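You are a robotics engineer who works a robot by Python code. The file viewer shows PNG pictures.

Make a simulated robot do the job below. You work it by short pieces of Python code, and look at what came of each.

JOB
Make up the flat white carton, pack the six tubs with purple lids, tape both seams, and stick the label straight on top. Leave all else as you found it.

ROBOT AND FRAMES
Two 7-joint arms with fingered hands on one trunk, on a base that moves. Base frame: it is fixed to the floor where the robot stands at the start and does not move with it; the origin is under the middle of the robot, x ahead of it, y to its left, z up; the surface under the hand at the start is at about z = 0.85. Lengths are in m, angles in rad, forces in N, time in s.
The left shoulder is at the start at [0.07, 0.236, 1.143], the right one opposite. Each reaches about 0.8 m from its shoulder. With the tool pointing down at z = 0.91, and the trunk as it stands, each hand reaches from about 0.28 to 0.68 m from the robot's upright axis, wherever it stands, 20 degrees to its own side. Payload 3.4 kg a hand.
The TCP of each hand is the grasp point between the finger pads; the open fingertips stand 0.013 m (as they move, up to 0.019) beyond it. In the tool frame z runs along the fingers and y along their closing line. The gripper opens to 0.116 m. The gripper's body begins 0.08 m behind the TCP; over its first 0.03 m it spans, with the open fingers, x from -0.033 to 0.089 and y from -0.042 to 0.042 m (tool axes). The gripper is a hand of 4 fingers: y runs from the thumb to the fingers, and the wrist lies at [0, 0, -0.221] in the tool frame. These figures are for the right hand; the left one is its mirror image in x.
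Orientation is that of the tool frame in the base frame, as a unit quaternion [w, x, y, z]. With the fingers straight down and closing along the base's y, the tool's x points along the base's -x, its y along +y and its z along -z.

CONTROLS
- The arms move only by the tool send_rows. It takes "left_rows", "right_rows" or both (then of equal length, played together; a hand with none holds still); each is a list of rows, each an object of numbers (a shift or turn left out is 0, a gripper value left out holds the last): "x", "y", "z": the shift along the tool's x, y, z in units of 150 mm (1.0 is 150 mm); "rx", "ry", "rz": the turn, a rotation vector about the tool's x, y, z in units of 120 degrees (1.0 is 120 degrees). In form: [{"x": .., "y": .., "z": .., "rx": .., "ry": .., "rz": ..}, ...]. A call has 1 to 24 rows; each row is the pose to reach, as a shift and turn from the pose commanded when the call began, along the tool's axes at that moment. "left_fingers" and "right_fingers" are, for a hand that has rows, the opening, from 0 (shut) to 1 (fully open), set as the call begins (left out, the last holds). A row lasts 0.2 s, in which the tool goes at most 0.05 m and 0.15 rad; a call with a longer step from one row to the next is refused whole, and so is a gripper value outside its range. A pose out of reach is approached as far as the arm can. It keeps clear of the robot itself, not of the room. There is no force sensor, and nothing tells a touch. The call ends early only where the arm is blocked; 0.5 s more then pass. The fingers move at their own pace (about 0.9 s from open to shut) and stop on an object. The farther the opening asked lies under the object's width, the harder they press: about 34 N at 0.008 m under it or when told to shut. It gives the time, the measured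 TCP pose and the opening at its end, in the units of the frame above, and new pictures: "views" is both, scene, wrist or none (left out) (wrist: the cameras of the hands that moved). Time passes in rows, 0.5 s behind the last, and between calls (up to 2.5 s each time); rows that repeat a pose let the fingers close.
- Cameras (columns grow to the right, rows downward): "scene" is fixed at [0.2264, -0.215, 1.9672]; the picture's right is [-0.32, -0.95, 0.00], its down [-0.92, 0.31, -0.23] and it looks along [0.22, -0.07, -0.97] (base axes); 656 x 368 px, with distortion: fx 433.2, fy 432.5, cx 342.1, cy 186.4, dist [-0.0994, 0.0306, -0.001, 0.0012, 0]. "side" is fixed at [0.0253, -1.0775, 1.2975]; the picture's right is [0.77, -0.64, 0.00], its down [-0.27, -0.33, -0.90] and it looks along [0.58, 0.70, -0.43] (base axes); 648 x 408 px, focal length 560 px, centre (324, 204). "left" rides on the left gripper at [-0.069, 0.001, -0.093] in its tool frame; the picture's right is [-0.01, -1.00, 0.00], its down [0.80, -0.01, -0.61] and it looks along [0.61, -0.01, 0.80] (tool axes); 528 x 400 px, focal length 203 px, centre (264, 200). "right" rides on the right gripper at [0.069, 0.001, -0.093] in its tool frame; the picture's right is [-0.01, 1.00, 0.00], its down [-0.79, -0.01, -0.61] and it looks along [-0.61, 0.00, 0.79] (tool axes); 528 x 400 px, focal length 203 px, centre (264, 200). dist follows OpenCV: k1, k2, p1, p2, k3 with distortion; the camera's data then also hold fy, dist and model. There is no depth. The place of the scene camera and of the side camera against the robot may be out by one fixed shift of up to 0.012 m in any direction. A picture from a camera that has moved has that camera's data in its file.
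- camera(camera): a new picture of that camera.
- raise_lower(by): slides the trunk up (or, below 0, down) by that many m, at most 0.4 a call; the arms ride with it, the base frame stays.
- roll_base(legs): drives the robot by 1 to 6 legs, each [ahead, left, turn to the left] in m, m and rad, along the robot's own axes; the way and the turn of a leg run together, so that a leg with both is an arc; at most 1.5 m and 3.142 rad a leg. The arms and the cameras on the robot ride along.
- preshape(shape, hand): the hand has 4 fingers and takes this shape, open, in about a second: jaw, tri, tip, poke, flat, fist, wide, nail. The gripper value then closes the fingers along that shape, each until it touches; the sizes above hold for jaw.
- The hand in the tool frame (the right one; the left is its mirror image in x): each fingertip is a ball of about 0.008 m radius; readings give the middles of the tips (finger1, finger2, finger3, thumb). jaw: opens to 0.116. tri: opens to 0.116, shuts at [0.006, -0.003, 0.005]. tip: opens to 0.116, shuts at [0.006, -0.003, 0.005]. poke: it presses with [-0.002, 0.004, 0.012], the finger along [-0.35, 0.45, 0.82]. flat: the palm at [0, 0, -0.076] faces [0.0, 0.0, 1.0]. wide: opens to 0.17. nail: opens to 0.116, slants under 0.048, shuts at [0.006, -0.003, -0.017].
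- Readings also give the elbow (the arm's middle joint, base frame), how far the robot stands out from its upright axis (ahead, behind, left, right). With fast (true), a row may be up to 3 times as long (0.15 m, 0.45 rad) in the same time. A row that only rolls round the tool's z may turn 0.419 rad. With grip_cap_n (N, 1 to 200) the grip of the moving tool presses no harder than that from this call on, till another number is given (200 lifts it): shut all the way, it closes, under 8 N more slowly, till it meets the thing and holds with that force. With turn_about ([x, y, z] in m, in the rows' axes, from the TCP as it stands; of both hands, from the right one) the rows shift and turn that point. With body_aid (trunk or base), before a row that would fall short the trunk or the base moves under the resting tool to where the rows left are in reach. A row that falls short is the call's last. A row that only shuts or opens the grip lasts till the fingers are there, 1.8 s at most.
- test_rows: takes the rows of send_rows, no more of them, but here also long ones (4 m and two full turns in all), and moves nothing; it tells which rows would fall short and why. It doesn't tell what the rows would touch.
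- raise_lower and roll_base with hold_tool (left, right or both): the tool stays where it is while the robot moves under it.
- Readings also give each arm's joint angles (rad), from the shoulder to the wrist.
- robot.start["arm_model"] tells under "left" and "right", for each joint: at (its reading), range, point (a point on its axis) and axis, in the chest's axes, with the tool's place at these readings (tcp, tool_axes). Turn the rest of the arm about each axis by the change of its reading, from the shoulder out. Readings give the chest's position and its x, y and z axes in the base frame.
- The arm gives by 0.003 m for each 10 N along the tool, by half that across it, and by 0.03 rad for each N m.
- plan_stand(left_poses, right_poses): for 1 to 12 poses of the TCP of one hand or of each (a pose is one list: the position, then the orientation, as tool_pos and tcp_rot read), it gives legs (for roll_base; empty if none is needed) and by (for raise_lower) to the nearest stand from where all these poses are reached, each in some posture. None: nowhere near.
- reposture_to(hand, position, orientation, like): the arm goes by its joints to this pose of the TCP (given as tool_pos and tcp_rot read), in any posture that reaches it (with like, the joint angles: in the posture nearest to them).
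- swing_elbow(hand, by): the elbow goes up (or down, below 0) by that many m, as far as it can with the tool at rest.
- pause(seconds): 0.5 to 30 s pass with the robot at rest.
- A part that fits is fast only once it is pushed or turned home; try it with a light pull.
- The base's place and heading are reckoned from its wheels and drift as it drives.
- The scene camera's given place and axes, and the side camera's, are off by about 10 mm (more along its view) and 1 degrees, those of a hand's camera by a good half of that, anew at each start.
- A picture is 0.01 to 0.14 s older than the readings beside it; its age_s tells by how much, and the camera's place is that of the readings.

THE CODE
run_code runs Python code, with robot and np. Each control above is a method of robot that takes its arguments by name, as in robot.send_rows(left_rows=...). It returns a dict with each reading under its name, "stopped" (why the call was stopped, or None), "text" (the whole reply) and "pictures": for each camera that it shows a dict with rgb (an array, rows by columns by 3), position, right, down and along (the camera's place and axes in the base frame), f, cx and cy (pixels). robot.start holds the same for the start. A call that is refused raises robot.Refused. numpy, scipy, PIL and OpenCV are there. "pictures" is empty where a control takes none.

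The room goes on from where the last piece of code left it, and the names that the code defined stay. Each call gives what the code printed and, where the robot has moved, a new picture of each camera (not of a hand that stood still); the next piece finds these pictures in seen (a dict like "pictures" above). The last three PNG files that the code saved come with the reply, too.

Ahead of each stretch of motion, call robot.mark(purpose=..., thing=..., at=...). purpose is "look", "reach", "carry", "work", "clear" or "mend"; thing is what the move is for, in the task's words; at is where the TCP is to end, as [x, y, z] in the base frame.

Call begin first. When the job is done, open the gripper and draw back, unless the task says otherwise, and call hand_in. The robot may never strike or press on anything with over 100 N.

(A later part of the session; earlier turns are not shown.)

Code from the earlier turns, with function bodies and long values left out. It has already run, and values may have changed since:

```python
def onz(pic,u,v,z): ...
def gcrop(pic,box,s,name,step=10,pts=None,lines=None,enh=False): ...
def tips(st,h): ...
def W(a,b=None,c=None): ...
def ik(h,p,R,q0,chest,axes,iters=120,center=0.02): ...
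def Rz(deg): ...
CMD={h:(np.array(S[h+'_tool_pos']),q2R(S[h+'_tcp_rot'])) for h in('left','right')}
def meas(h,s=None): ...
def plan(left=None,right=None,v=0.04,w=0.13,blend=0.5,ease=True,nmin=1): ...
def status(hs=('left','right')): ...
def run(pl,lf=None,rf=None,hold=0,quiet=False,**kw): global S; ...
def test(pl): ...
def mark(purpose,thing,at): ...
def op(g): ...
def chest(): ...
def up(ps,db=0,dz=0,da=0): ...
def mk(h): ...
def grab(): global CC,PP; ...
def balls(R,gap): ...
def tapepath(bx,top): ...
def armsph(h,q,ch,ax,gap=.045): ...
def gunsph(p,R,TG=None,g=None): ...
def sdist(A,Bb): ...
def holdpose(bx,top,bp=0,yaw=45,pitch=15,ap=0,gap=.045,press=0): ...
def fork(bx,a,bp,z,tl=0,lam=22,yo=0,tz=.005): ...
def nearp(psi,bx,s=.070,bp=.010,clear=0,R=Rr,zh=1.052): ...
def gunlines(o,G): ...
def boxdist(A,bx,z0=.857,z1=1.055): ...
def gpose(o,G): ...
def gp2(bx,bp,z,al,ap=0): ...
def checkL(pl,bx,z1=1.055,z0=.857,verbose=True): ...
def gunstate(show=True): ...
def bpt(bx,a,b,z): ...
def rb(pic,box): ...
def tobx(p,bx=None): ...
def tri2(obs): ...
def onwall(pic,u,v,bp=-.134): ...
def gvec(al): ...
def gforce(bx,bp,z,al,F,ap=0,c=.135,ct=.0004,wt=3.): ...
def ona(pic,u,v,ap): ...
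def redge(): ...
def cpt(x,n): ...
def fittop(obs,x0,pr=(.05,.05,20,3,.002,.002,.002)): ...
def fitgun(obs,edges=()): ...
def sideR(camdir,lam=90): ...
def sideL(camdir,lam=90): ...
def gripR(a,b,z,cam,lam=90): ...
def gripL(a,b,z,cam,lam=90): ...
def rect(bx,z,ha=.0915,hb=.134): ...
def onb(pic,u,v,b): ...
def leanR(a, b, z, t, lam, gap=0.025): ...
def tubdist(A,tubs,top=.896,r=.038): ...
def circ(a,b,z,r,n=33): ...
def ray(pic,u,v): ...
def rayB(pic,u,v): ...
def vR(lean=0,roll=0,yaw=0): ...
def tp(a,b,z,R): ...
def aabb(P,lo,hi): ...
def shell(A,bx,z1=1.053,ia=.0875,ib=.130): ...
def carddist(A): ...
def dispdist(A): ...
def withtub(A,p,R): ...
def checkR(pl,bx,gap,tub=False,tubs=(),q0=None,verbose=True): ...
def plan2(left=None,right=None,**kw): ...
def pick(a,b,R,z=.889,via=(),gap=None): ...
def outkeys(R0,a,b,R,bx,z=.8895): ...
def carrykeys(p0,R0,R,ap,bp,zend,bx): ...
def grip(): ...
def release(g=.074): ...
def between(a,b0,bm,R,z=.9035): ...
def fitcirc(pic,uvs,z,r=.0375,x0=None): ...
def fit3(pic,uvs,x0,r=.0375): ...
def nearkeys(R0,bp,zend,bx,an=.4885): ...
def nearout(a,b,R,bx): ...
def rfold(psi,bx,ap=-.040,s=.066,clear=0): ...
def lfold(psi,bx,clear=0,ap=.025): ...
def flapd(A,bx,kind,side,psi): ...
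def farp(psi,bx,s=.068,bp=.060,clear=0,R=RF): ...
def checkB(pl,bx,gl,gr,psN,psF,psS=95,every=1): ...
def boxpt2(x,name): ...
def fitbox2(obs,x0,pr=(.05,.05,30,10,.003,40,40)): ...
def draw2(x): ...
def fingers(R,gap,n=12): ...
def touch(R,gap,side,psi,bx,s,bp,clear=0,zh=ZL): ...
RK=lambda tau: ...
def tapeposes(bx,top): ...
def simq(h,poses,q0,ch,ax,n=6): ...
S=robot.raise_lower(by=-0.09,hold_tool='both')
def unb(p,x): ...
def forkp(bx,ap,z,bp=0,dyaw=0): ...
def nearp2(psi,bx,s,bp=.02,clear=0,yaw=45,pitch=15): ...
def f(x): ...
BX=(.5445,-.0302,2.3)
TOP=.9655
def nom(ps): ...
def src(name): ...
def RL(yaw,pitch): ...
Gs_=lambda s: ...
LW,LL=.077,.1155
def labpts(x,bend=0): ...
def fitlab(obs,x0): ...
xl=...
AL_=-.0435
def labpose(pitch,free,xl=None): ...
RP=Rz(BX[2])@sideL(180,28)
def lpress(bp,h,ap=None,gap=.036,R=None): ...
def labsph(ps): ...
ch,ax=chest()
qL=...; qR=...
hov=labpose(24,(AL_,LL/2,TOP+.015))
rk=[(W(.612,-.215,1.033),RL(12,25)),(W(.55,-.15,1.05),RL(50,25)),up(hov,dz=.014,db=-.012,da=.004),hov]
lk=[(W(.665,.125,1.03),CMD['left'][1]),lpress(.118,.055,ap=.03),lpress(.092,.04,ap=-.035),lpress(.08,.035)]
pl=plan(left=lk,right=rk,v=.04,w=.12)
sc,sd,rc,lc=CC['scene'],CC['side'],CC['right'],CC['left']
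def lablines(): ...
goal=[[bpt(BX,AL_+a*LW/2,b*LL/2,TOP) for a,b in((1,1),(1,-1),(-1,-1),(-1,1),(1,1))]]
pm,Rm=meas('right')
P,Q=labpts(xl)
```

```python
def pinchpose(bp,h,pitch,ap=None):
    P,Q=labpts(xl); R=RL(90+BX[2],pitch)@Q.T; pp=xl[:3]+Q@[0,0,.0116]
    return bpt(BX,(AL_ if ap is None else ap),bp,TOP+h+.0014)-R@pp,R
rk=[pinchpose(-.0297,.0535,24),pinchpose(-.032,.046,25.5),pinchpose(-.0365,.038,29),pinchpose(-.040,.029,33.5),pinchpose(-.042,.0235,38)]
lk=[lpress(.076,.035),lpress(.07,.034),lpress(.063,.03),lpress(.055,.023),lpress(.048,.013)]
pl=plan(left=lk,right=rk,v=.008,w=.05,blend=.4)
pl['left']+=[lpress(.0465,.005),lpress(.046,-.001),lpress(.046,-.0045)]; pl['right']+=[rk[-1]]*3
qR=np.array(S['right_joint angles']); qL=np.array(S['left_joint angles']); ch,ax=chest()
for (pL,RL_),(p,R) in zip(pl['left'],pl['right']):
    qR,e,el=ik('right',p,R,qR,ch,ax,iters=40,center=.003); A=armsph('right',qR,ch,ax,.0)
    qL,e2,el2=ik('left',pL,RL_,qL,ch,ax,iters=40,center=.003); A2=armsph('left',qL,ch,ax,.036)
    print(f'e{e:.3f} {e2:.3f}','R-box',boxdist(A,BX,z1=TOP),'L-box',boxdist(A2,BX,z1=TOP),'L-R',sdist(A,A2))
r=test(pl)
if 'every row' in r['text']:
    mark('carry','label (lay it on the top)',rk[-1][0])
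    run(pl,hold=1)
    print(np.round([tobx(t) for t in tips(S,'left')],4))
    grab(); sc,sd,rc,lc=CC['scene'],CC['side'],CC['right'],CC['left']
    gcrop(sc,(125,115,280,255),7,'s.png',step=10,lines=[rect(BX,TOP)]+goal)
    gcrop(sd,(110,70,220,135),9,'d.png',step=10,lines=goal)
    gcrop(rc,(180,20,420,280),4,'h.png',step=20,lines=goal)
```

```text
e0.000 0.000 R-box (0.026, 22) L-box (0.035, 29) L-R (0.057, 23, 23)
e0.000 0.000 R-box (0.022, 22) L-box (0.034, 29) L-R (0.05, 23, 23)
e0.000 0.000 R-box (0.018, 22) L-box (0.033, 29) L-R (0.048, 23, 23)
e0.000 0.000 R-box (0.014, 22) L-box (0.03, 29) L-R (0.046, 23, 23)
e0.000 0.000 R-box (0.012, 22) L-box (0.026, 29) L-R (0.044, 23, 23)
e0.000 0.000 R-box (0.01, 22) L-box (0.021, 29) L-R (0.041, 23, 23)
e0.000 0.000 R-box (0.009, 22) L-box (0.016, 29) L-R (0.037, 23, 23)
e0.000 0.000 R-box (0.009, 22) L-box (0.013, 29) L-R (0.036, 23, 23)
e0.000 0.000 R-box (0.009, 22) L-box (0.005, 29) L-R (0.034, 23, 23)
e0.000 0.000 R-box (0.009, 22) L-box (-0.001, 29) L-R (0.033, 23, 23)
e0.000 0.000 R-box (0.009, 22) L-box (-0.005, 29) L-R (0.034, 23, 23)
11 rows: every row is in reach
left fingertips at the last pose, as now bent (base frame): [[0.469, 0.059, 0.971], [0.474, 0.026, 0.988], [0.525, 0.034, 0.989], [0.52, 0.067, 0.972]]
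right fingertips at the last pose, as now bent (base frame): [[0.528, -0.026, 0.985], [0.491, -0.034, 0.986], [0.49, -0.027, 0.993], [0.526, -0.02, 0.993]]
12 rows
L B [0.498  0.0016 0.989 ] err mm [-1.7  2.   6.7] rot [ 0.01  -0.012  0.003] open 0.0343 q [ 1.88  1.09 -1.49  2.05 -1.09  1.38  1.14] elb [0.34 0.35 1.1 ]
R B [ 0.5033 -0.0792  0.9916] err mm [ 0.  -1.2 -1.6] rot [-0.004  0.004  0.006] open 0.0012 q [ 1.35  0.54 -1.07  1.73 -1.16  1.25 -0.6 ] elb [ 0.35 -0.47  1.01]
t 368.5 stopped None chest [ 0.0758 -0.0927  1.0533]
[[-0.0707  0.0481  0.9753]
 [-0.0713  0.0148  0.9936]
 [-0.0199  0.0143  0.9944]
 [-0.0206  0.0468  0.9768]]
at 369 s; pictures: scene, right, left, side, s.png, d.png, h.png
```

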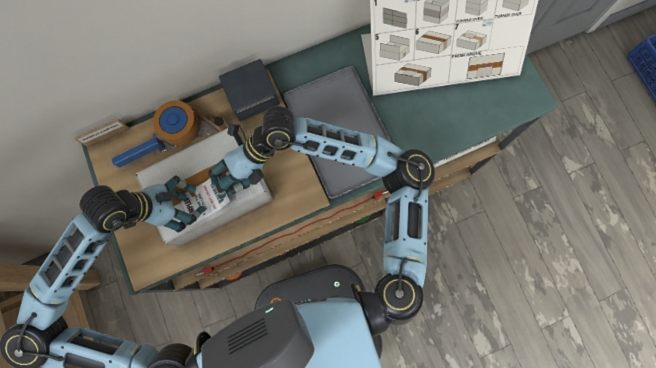

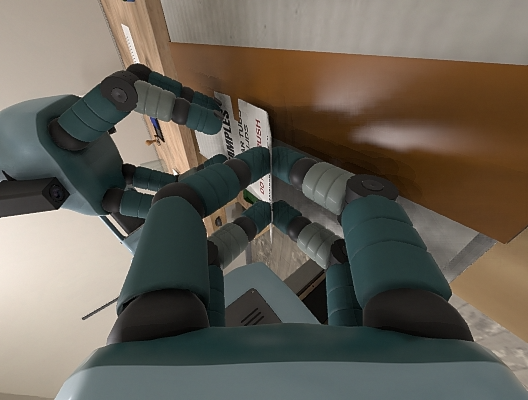

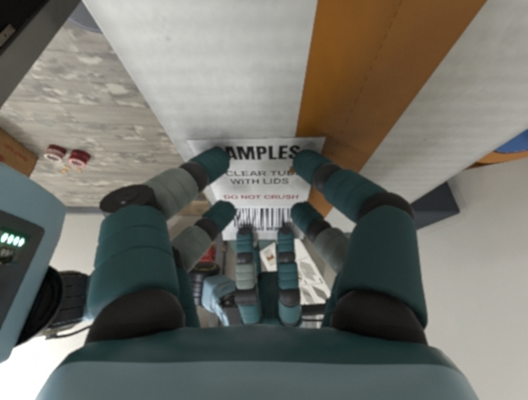

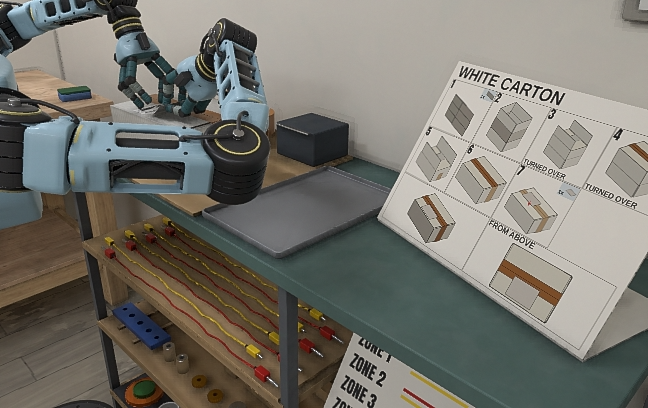

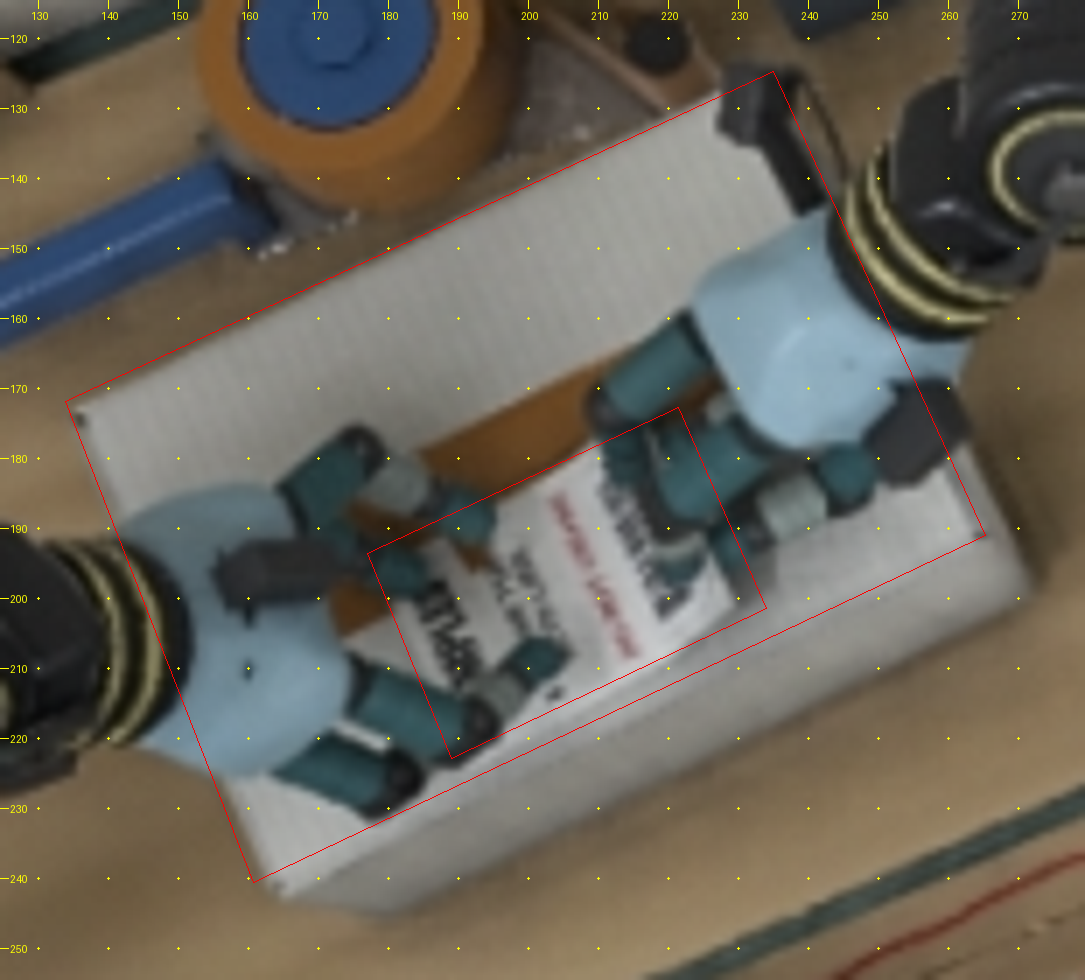

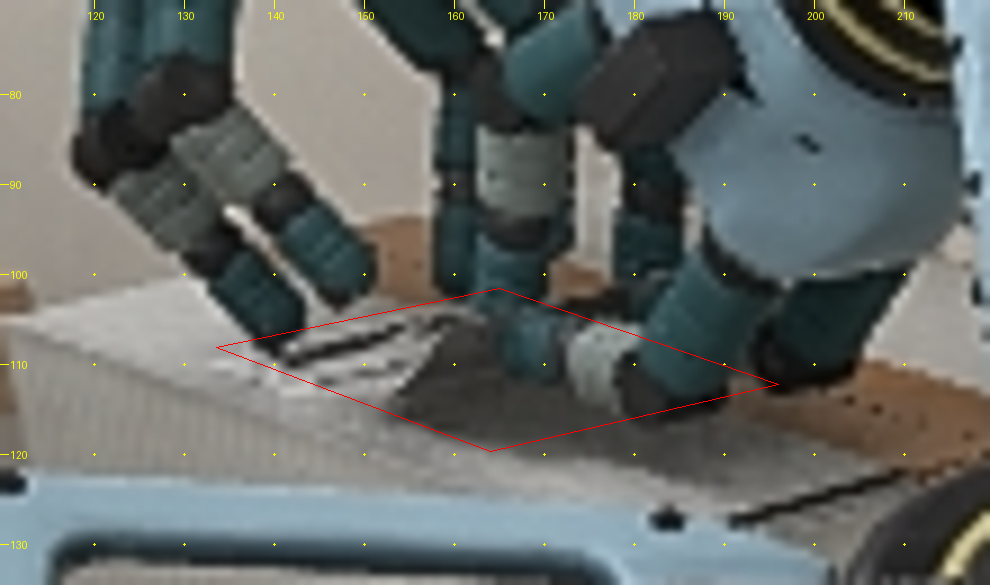

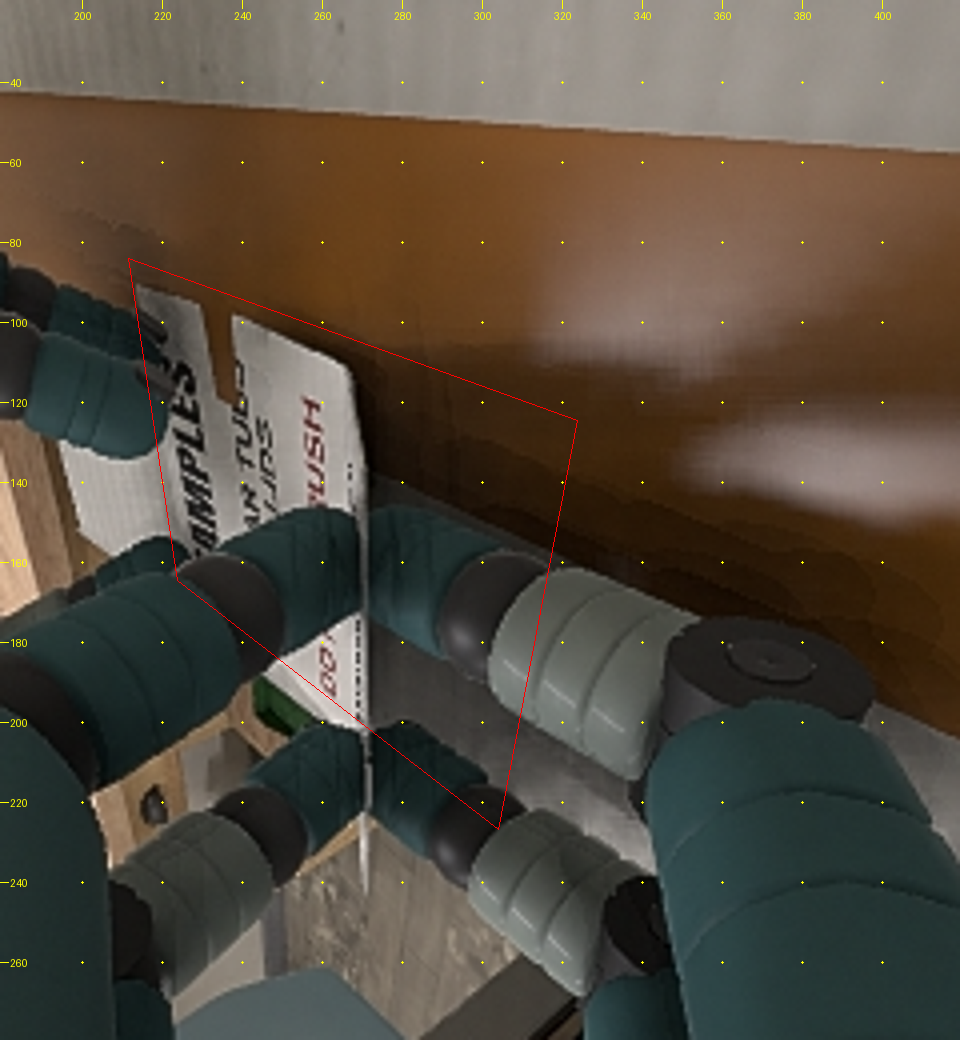

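```python
def rhold(ap,bp,h,pitch=48,gap=.007):
    R=RL(90+BX[2],pitch); ob=balls(R,gap); lo=ob[np.argsort(ob[:,2])[:2]].mean(0)
    return bpt(BX,ap,bp,TOP+.008+h)-lo,R
Lp=lpress(.046,-.002)
mark('clear','label',pinchpose(-.066,.0235,38)[0])
run({'left':[Lp],'right':[CMD['right']]},rf=op(.008),hold=1)
hR=rhold(.034,-.108,-.001)
rk=[pinchpose(-.066,.0235,38),rhold(-.01,-.098,.012,44),rhold(.03,-.108,.008),hR]
pl=plan(right=rk,v=.016,w=.08,blend=.4)
qR=np.array(S['right_joint angles']); ch,ax=chest()
print([boxdist(armsph('right',ik('right',p,R,qR,ch,ax,iters=60,center=.003)[0],ch,ax,.008),BX,z1=TOP) for p,R in pl['right']])
r=test(pl)
if 'every row' in r['text']:
    mark('work','carton (steady it)',hR[0])
    run(pl); status(['left'])
    print(np.round([tobx(t) for t in tips(S,'left')],4)); print(np.round([tobx(t) for t in tips(S,'right')],4))
    grab(); sc,sd,rc,lc=CC['scene'],CC['side'],CC['right'],CC['left']
    gcrop(sc,(125,115,280,255),7,'s.png',step=10,lines=[rect(BX,TOP)]+goal)
    gcrop(sd,(110,70,220,135),9,'d.png',step=10)
    gcrop(lc,(150,100,380,280),4.5,'h.png',step=20)
```

```text
2 rows
L B [0.4981 0.0005 0.9889] err mm [-1.6  0.9  4.1] rot [ 0.006 -0.009 -0.001] open 0.0357 q [ 1.88  1.08 -1.48  2.04 -1.08  1.38  1.14] elb [0.33 0.35 1.1 ]
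R B [ 0.5048 -0.0795  0.991 ] err mm [ 1.5 -1.5 -2.2] rot [0.    0.    0.005] open 0.0052 q [ 1.35  0.54 -1.07  1.73 -1.17  1.25 -0.6 ] elb [ 0.35 -0.47  1.02]
t 369.9 stopped None chest [ 0.0773 -0.0914  1.0558]
[(0.006, 17), (0.007, 17), (0.008, 17), (0.01, 17), (0.011, 17), (0.01, 29), (0.009, 29), (0.004, 29), (-0.001, 29)]
9 rows: every row is in reach
right fingertips at the last pose, as now bent (base frame): [[0.613, -0.075, 0.974], [0.576, -0.082, 0.973], [0.574, -0.069, 0.984], [0.611, -0.064, 0.985]]
9 rows
R B [ 0.5842 -0.1326  0.9829] err mm [ 1.6 -1.1 -1. ] rot [0.001 0.001 0.006] open 0.0088 q [ 1.46  0.47 -1.11  1.4  -1.22  1.44 -0.77] elb [ 0.37 -0.46  1.04]
t 372.3 stopped None chest [ 0.0774 -0.0915  1.0559]
L B [0.5004 0.0016 0.9892] err mm [0.6 2.  4.4] rot [ 0.006 -0.011  0.001] open 0.0364 q [ 1.88  1.09 -1.48  2.04 -1.09  1.38  1.14] elb [0.34 0.35 1.1 ]
t 372.3 stopped None chest [ 0.0774 -0.0915  1.0559]
[[-0.0684  0.0481  0.9755]
 [-0.069   0.0149  0.994 ]
 [-0.0176  0.0143  0.9947]
 [-0.0147  0.0487  0.9762]]
[[ 0.0543 -0.107   0.9741]
 [ 0.0174 -0.1078  0.9736]
 [ 0.0171 -0.0928  0.9878]
 [ 0.0542 -0.0921  0.9879]]
at 372 s; pictures: scene, right, side, s.png, d.png, h.png
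```

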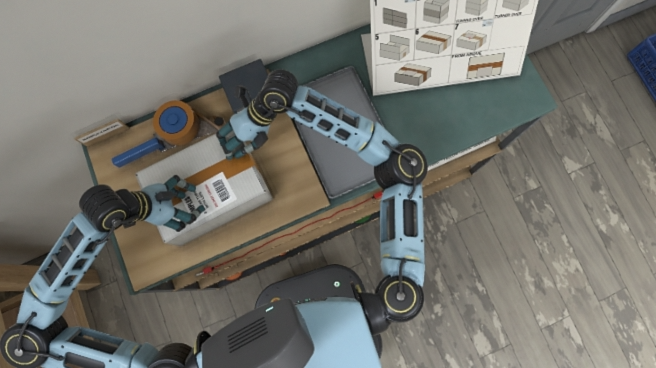

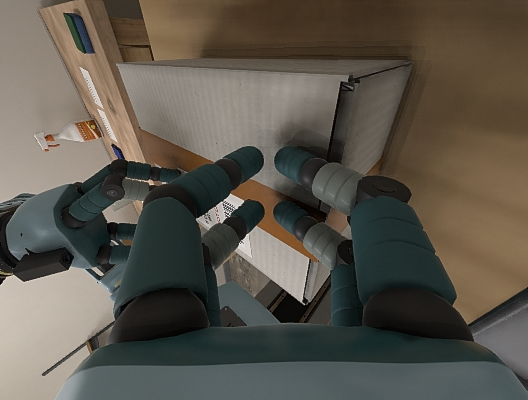

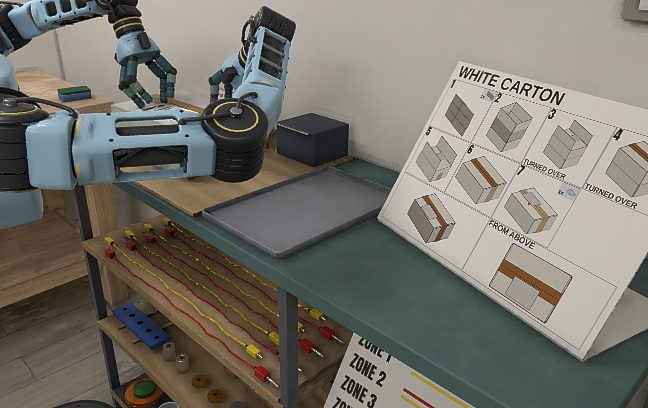

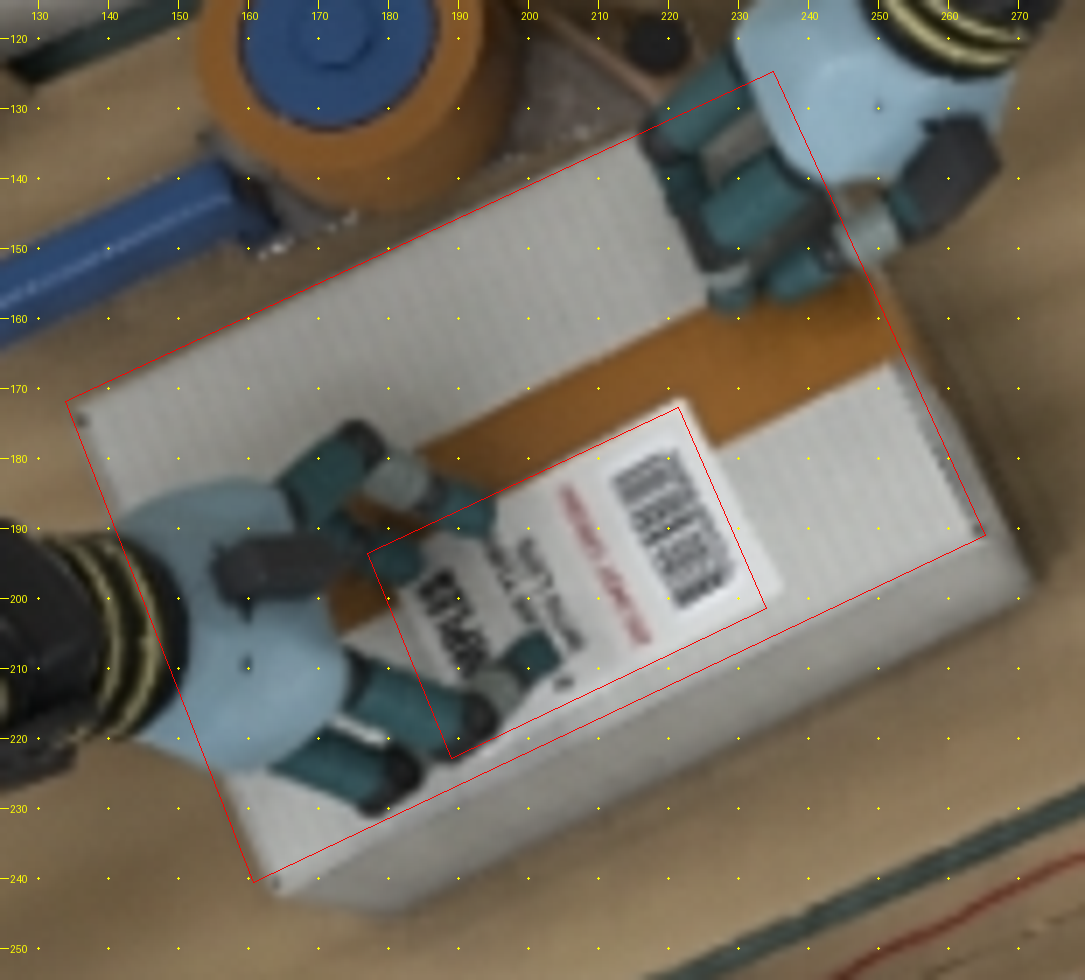

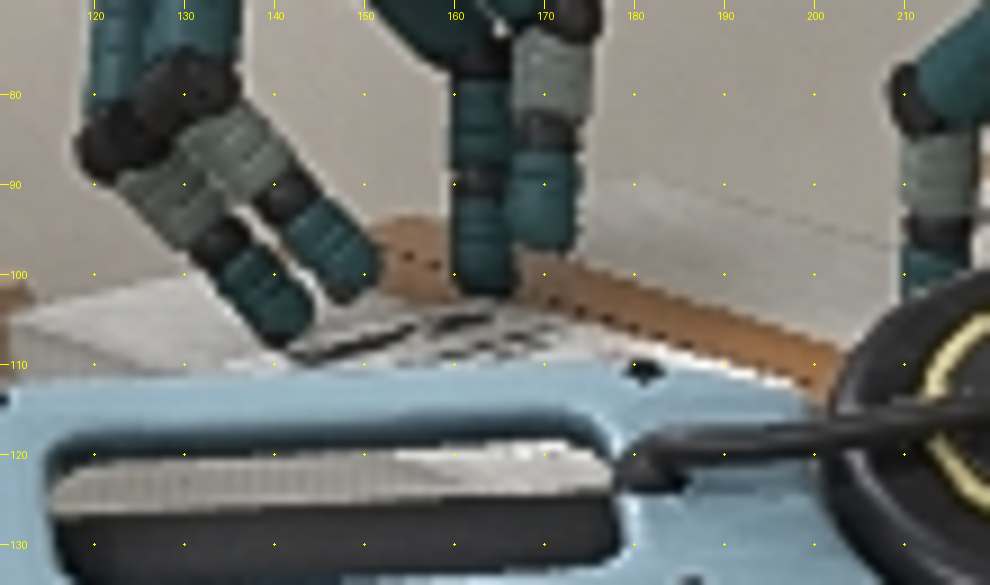

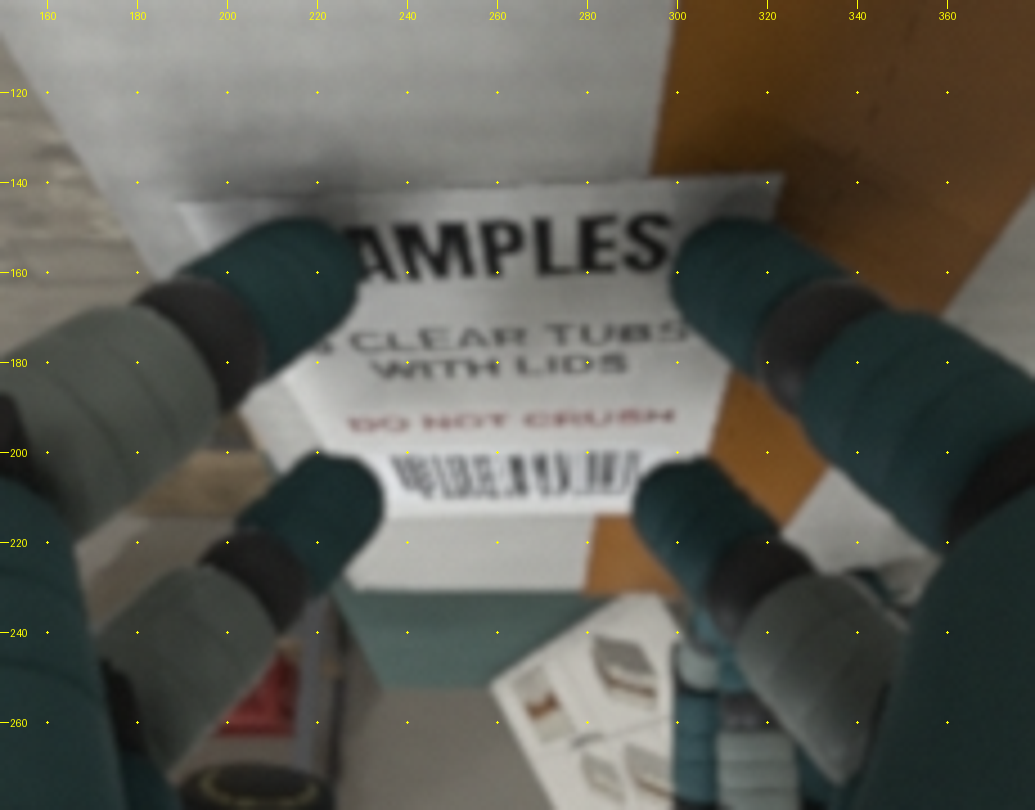

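```python
def ang(p,q): d=q-p; return round(float(np.degrees(np.arctan2(d[0],-d[1]))),2)
for z in(.968,):
    f=lambda pic,u,v:tobx(onz(pic,u,v,z))
    A1,A2=f(lc,323.5,138),f(lc,189,144.5); print('left cam: free edge',np.round(A1,4),np.round(A2,4),np.degrees(np.arctan2(A1[1]-A2[1],A1[0]-A2[0])))
    print('far side',np.round(f(lc,306.5,200),4),ang(A1,f(lc,306.5,200)),'near side',np.round(f(lc,222,200),4),ang(A2,f(lc,222,200)))
    print('tape',np.round(f(lc,299,100),4),np.round(f(lc,280,230),4),ang(f(lc,299,100),f(lc,280,230)))
    print('scene',[np.round(f(sc,u,v),4) for u,v in((222,171.3),(236.5,199),(227,178.5),(252,166),(173.5,205.3))])
gcrop(sc,(165,155,265,235),11,'s.png',step=10,enh=True)
gcrop(lc,(60,0,480,260),2.6,'h.png',step=20,enh=True)
gcrop(rc,(100,40,430,320),3.2,'d.png',step=20)
```

```text
left cam: free edge [-0.0106  0.0553  0.968 ] [-0.0843  0.0505  0.968 ] 3.70524004553858
far side [-0.0046 -0.0234  0.968 ] 4.38 near side [-0.0794 -0.0225  0.968 ] 3.81
tape [-0.0275  0.0788  0.968 ] [-0.0214 -0.1152  0.968 ] 1.83
scene [array([-0.0033, -0.0607,  0.968 ]), array([-0.0798, -0.0656,  0.968 ]), array([-0.0247, -0.0647,  0.968 ]), array([-0.0229, -0.1302,  0.968 ]), array([-0.0283,  0.0749,  0.968 ])]
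at 372 s; pictures: s.png, h.png, d.png
```

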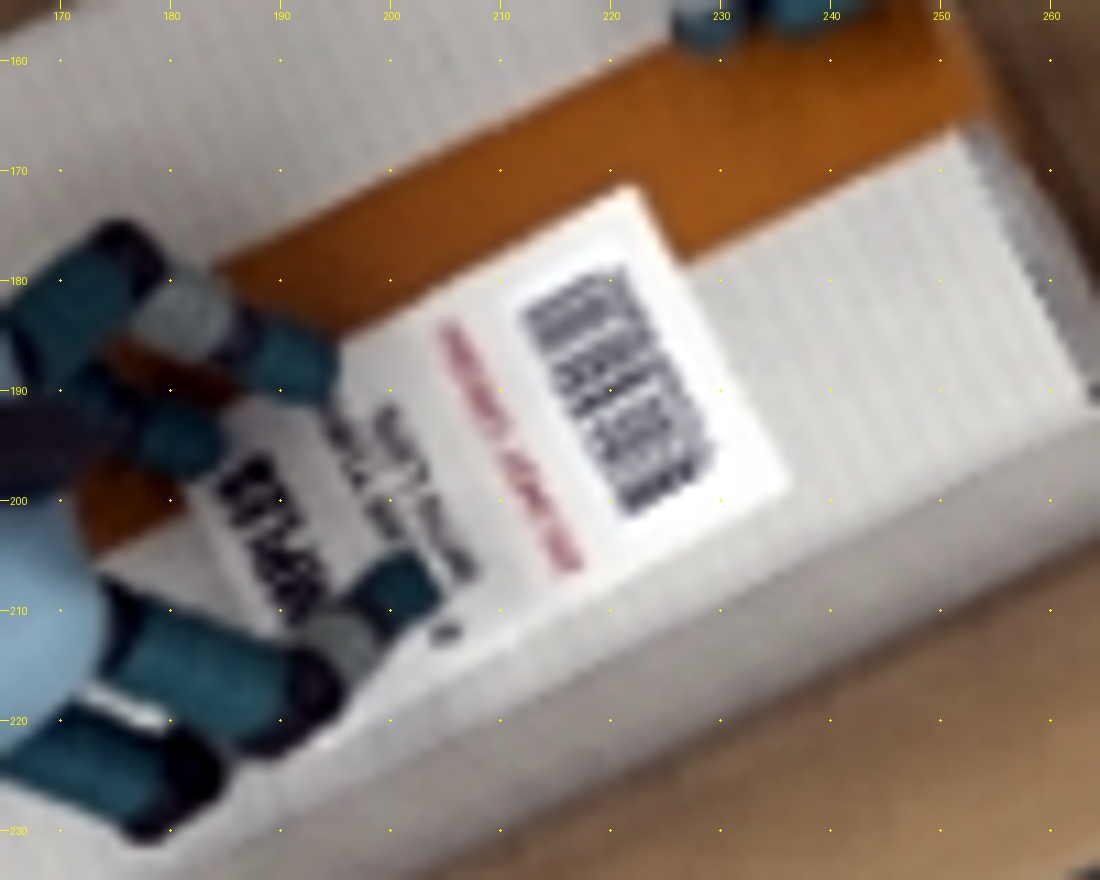

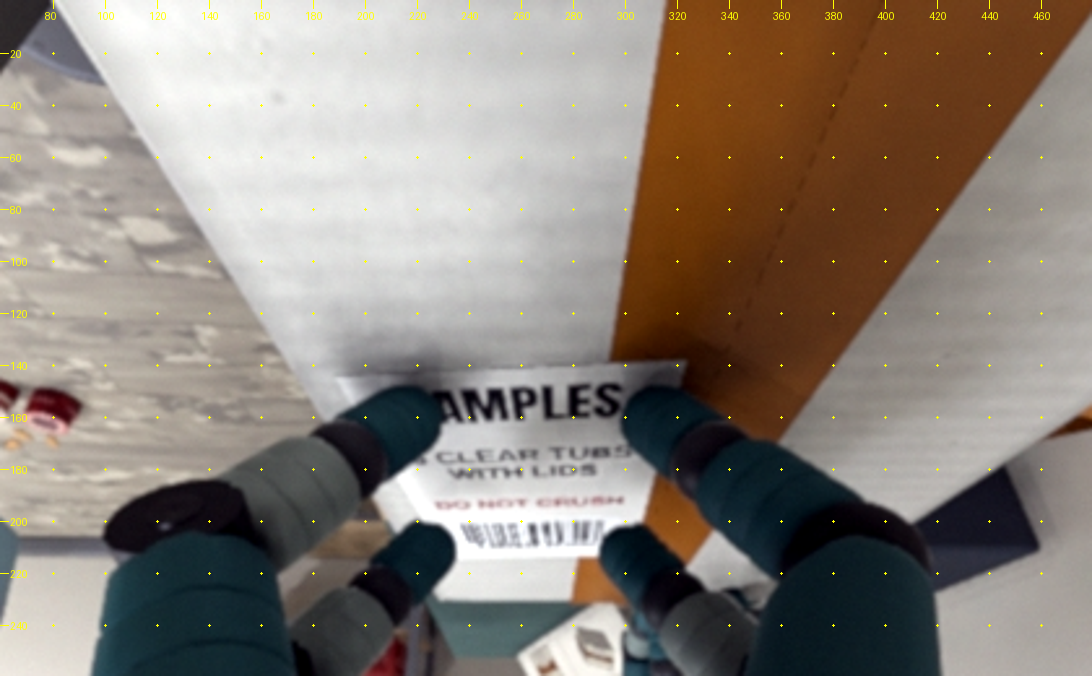

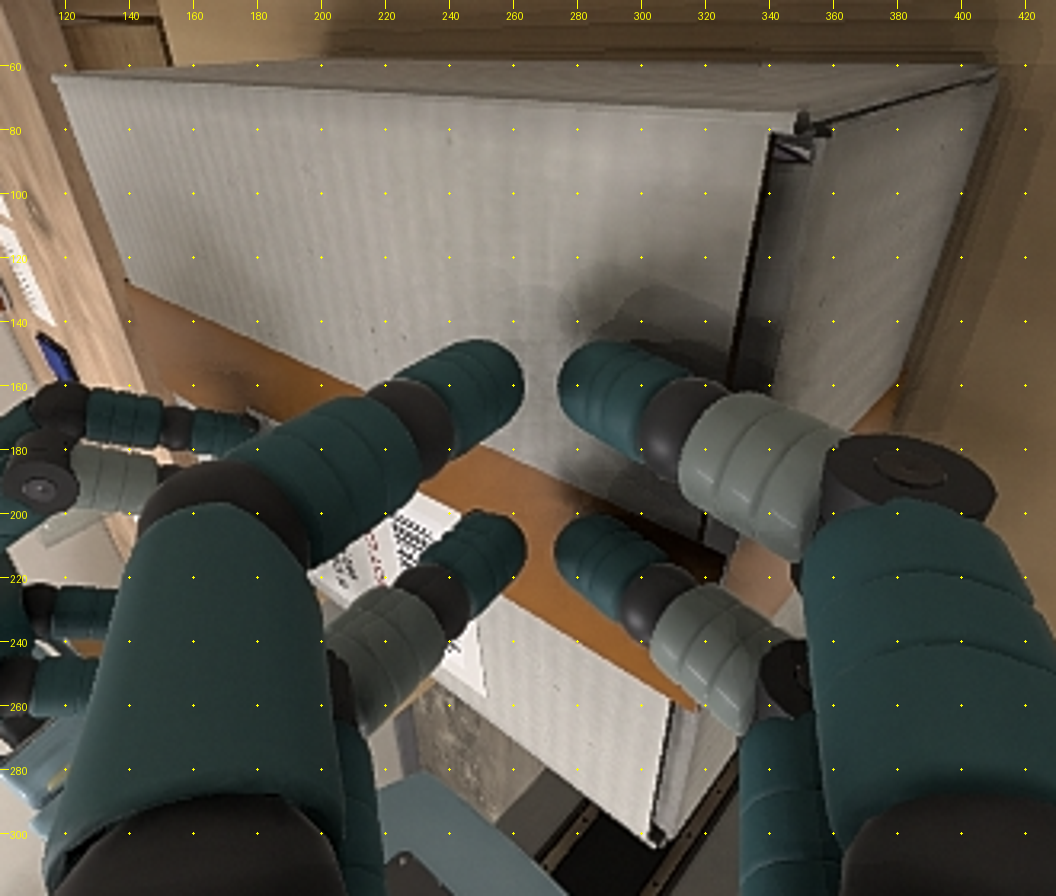

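```python
from scipy.ndimage import map_coordinates,gaussian_filter1d
def edgefit(pic,p0,p1,z,half=3.5,n=25,chan=None):
    a=pic['rgb'].astype(float); p0,p1=np.array(p0,float),np.array(p1,float); d=(p1-p0)/np.linalg.norm(p1-p0); nn=np.array([-d[1],d[0]]); ts=np.linspace(-half,half,57); P=[]
    for s in np.linspace(0,1,n):
        c=p0+(p1-p0)*s; g=0
        pr=np.zeros((len(ts),3))
        for o in(-1,0,1):
            q=c[None]+ts[:,None]*nn+o*d
            pr+=np.stack([map_coordinates(a[...,k],[q[:,1],q[:,0]],order=1) for k in range(3)],1)
        g=np.linalg.norm(gaussian_filter1d(pr,5,axis=0,order=1),axis=1); w=np.maximum(g-.6*g.max(),0); t=(w*ts).sum()/w.sum()
        P.append(tobx(onz(pic,*(c+t*nn),z))[:2])
    P=np.array(P); m=P.mean(0); u,s_,vt=np.linalg.svd(P-m); dd=vt[0]
    an=np.degrees(np.arctan2(dd[0],-dd[1])); an=(an+45)%90-45
    return np.round(m,4),round(float(an),2),'rms mm',round(float(s_[1]/np.sqrt(n)*1000),2)
Z=.968
print('scene tape far',edgefit(sc,(187,177.7),(223,160),Z))
print('scene tape near R',edgefit(sc,(229,177.5),(250,167.3),Z))
print('scene box far',edgefit(sc,(138,172),(212,136),Z))
print('scene box near',edgefit(sc,(188,230),(260,195),Z-.004,half=2.5))
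print('scene box left',edgefit(sc,(137,176),(141,186),Z),'right',edgefit(sc,(253,169),(262,188),Z,half=2))
print('scene label far',edgefit(sc,(197,184.7),(220,172.2),Z))
print('scene label right',edgefit(sc,(228,181),(235.5,197),Z,half=2.5),edgefit(sc,(223,172.5),(226,177.5),Z,half=2.5))
print('left tape near',edgefit(lc,(315,3),(295,132),Z))
print('left box near',edgefit(lc,(84,4),(178,152),Z-.004))
print('left label end',edgefit(lc,(195,144),(320,138.3),Z,half=3))
print('left label far',edgefit(lc,(311,184),(307,199),Z))
```

```text
scene tape far (array([ 0.0219, -0.0262]), 1.38, 'rms mm', 0.15)
scene tape near R (array([-0.024 , -0.0972]), 1.69, 'rms mm', 0.09)
scene box far (array([0.0891, 0.026 ]), 1.36, 'rms mm', 0.16)
scene box near (array([-0.0941, -0.0259]), 1.36, 'rms mm', 0.29)
scene box left (array([0.0635, 0.1296]), -0.57, 'rms mm', 0.45) right (array([-0.0565, -0.1296]), 1.42, 'rms mm', 0.22)
scene label far (array([-0.0054, -0.025 ]), 4.25, 'rms mm', 0.13)
scene label right (array([-0.053 , -0.0644]), 4.34, 'rms mm', 0.23) (array([-0.0144, -0.0617]), 3.66, 'rms mm', 0.05)
left tape near (array([-0.0274,  0.0901]), 1.47, 'rms mm', 0.02)
left box near (array([-0.0966,  0.0818]), 1.9, 'rms mm', 0.1)
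left label end (array([-0.0463,  0.053 ]), 3.48, 'rms mm', 0.52)
left label far (array([-0.0057, -0.0074]), 4.46, 'rms mm', 0.03)
at 372 s; pictures: none, as the robot has not moved
```

```python
def twist(ps,c,deg): Q=Rz(deg); return c+Q@(ps[0]-c),Q@ps[1]
tl=np.array(tips(S,'left')); c_=tl[np.argsort(tl[:,2])[:2]].mean(0)
Lt=twist(CMD['left'],c_,-3.2)
hR2=rhold(.034,-.108,-.003)
pl={'left':[CMD['left'],twist(CMD['left'],c_,-1.1),twist(CMD['left'],c_,-2.2),Lt],'right':[hR2]*4}
mark('work','label (square it)',Lt[0])
run(pl)
grab(); sc,sd,rc,lc=CC['scene'],CC['side'],CC['right'],CC['left']
print('scene tape far',edgefit(sc,(187,177.7),(223,160),Z))
print('scene box far',edgefit(sc,(138,172),(212,136),Z))
print('scene label far',edgefit(sc,(197,185),(220,173),Z))
print('scene label right',edgefit(sc,(227.5,181),(234.5,197),Z,half=3))
gcrop(sc,(125,115,280,255),7,'s.png',step=10,lines=[rect(BX,TOP)]+goal)
gcrop(lc,(150,100,380,280),4.5,'h.png',step=20)
```

```text
4 rows
L B [0.4976 0.0014 0.99  ] err mm [-1.2  1.7  5.2] rot [ 0.011 -0.009  0.003] open 0.0351 q [ 1.87  1.07 -1.48  2.02 -1.06  1.4   1.08] elb [0.34 0.35 1.1 ]
R B [ 0.5845 -0.1318  0.9829] err mm [ 1.9 -0.3  1. ] rot [0.003 0.    0.008] open 0.0087 q [ 1.46  0.47 -1.11  1.39 -1.22  1.44 -0.78] elb [ 0.36 -0.46  1.04]
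t 373.8 stopped None chest [ 0.077  -0.0909  1.0559]
scene tape far (array([ 0.022 , -0.0262]), 1.44, 'rms mm', 0.12)
scene box far (array([0.0892, 0.026 ]), 1.39, 'rms mm', 0.19)
scene label far (array([-0.0053, -0.0243]), 4.28, 'rms mm', 0.13)
scene label right (array([-0.0522, -0.0644]), 4.22, 'rms mm', 0.19)
at 374 s; pictures: scene, side, s.png, h.png
```

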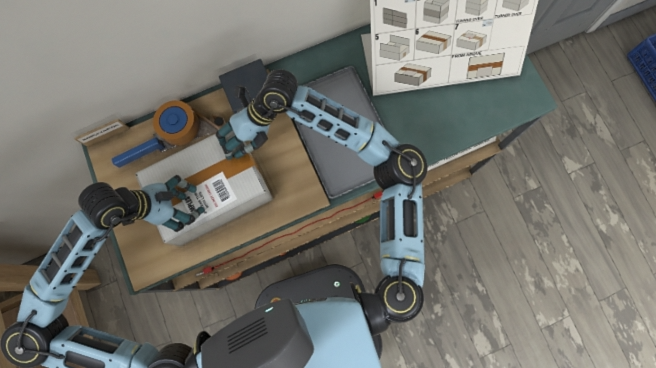

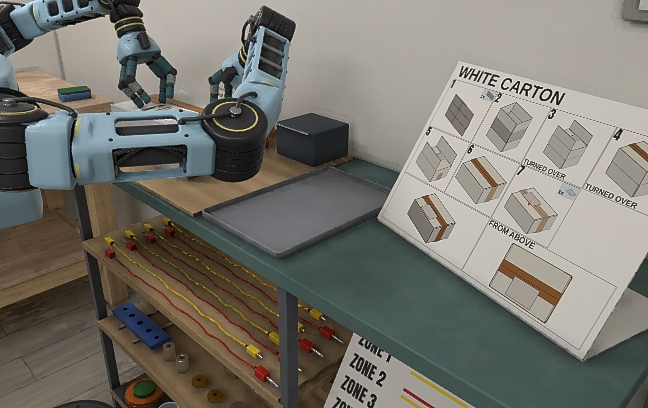

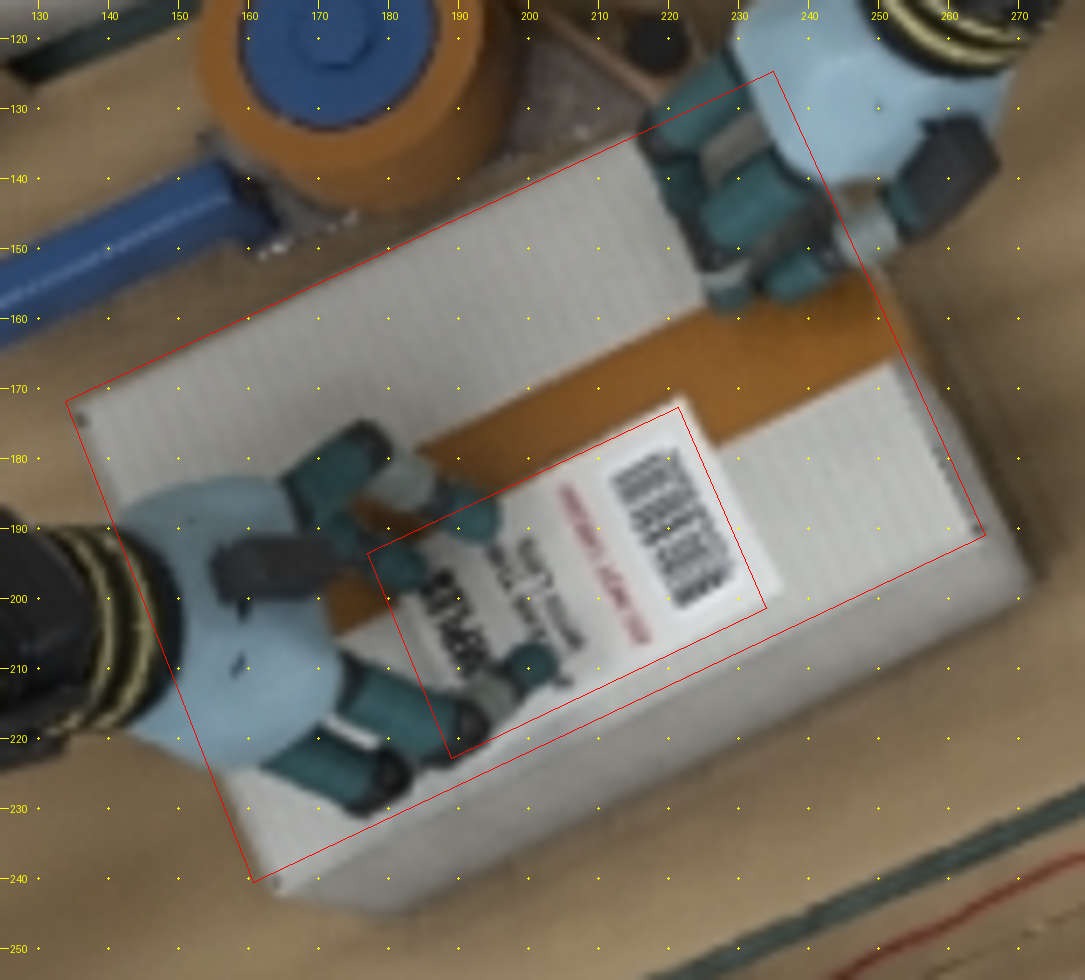

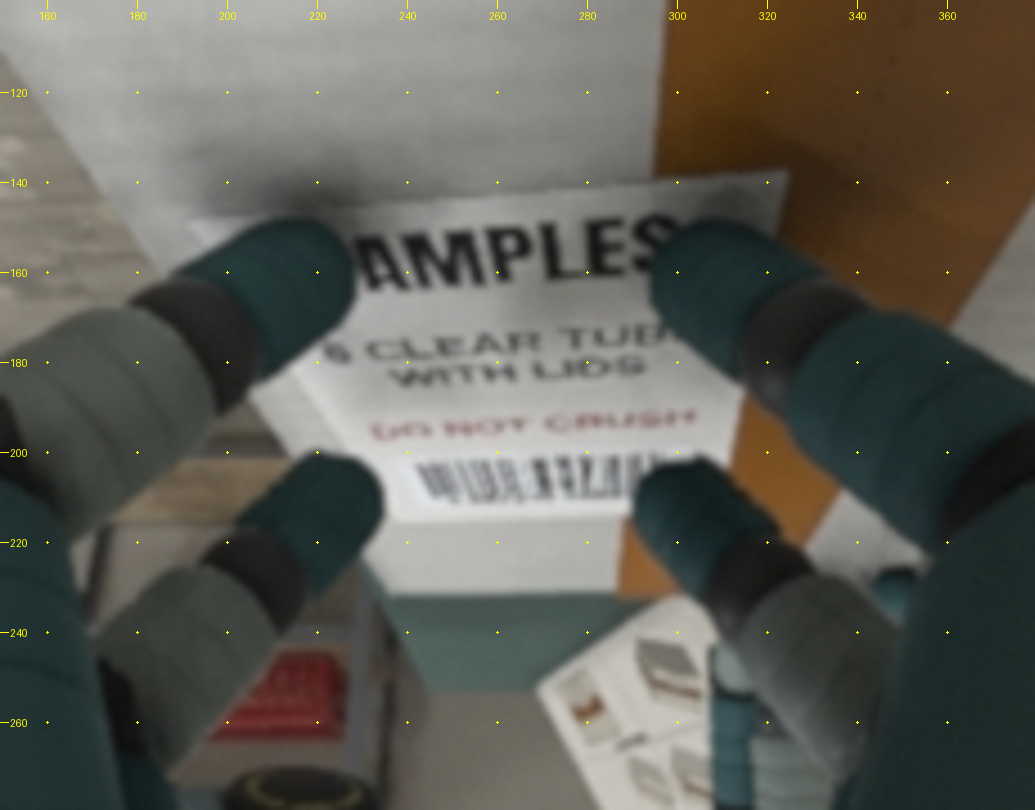

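```python
RP2=Rz(2.0)@RP
ek=lpress(-.053,-.0008,ap=-.0415,R=RP2)
pl=plan(left=[lpress(.03,-.0012,ap=-.046,R=Rz(-1.5)@RP),ek],v=.012,w=.05)
ch,ax=chest(); A=armsph('right',np.array(S['right_joint angles']),ch,ax,.008)
qL,e2,_=ik('left',*ek,np.array(S['left_joint angles']),ch,ax,iters=80,center=.003); d=sdist(A,armsph('left',qL,ch,ax,.036)); print(d,np.round(qL,2))
r=test(pl)
if 'every row' in r['text'] and d[0]>.004:
    mark('work','label (smooth it down)',ek[0])
    run(pl); status(['right'])
    print(np.round([tobx(t) for t in tips(S,'left')],4))
    grab(); sc,sd,rc,lc=CC['scene'],CC['side'],CC['right'],CC['left']
    gcrop(sc,(125,115,280,255),7,'s.png',step=10,lines=[rect(BX,TOP)]+goal)
    gcrop(lc,(60,0,480,260),2.6,'h.png',step=20)
```

```text
(0.008, 37, 26) [ 1.88  0.76 -1.52  1.92 -1.17  1.26  1.36]
10 rows: every row is in reach
left fingertips at the last pose, as now bent (base frame): [[0.485, -0.039, 0.975], [0.49, -0.073, 0.992], [0.542, -0.063, 0.993], [0.535, -0.031, 0.974]]
10 rows
L B [ 0.5052 -0.0976  0.9895] err mm [-1.1  1.6  3.5] rot [ 0.009 -0.007 -0.006] open 0.0361 q [ 1.89  0.76 -1.52  1.93 -1.16  1.27  1.36] elb [0.39 0.28 1.13]
t 376.4 stopped None chest [ 0.0757 -0.0916  1.0563]
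R B [ 0.5854 -0.1316  0.9852] err mm [ 2.8 -0.1  3.3] rot [ 0.001 -0.003  0.006] open 0.0088 q [ 1.46  0.47 -1.11  1.4  -1.23  1.43 -0.78] elb [ 0.37 -0.46  1.04]
t 376.4 stopped None chest [ 0.0757 -0.0916  1.0563]
[[-0.068  -0.0518  0.9759]
 [-0.0676 -0.0852  0.9943]
 [-0.0162 -0.0843  0.9948]
 [-0.0148 -0.0506  0.9765]]
at 376 s; pictures: scene, left, side, s.png, h.png
```

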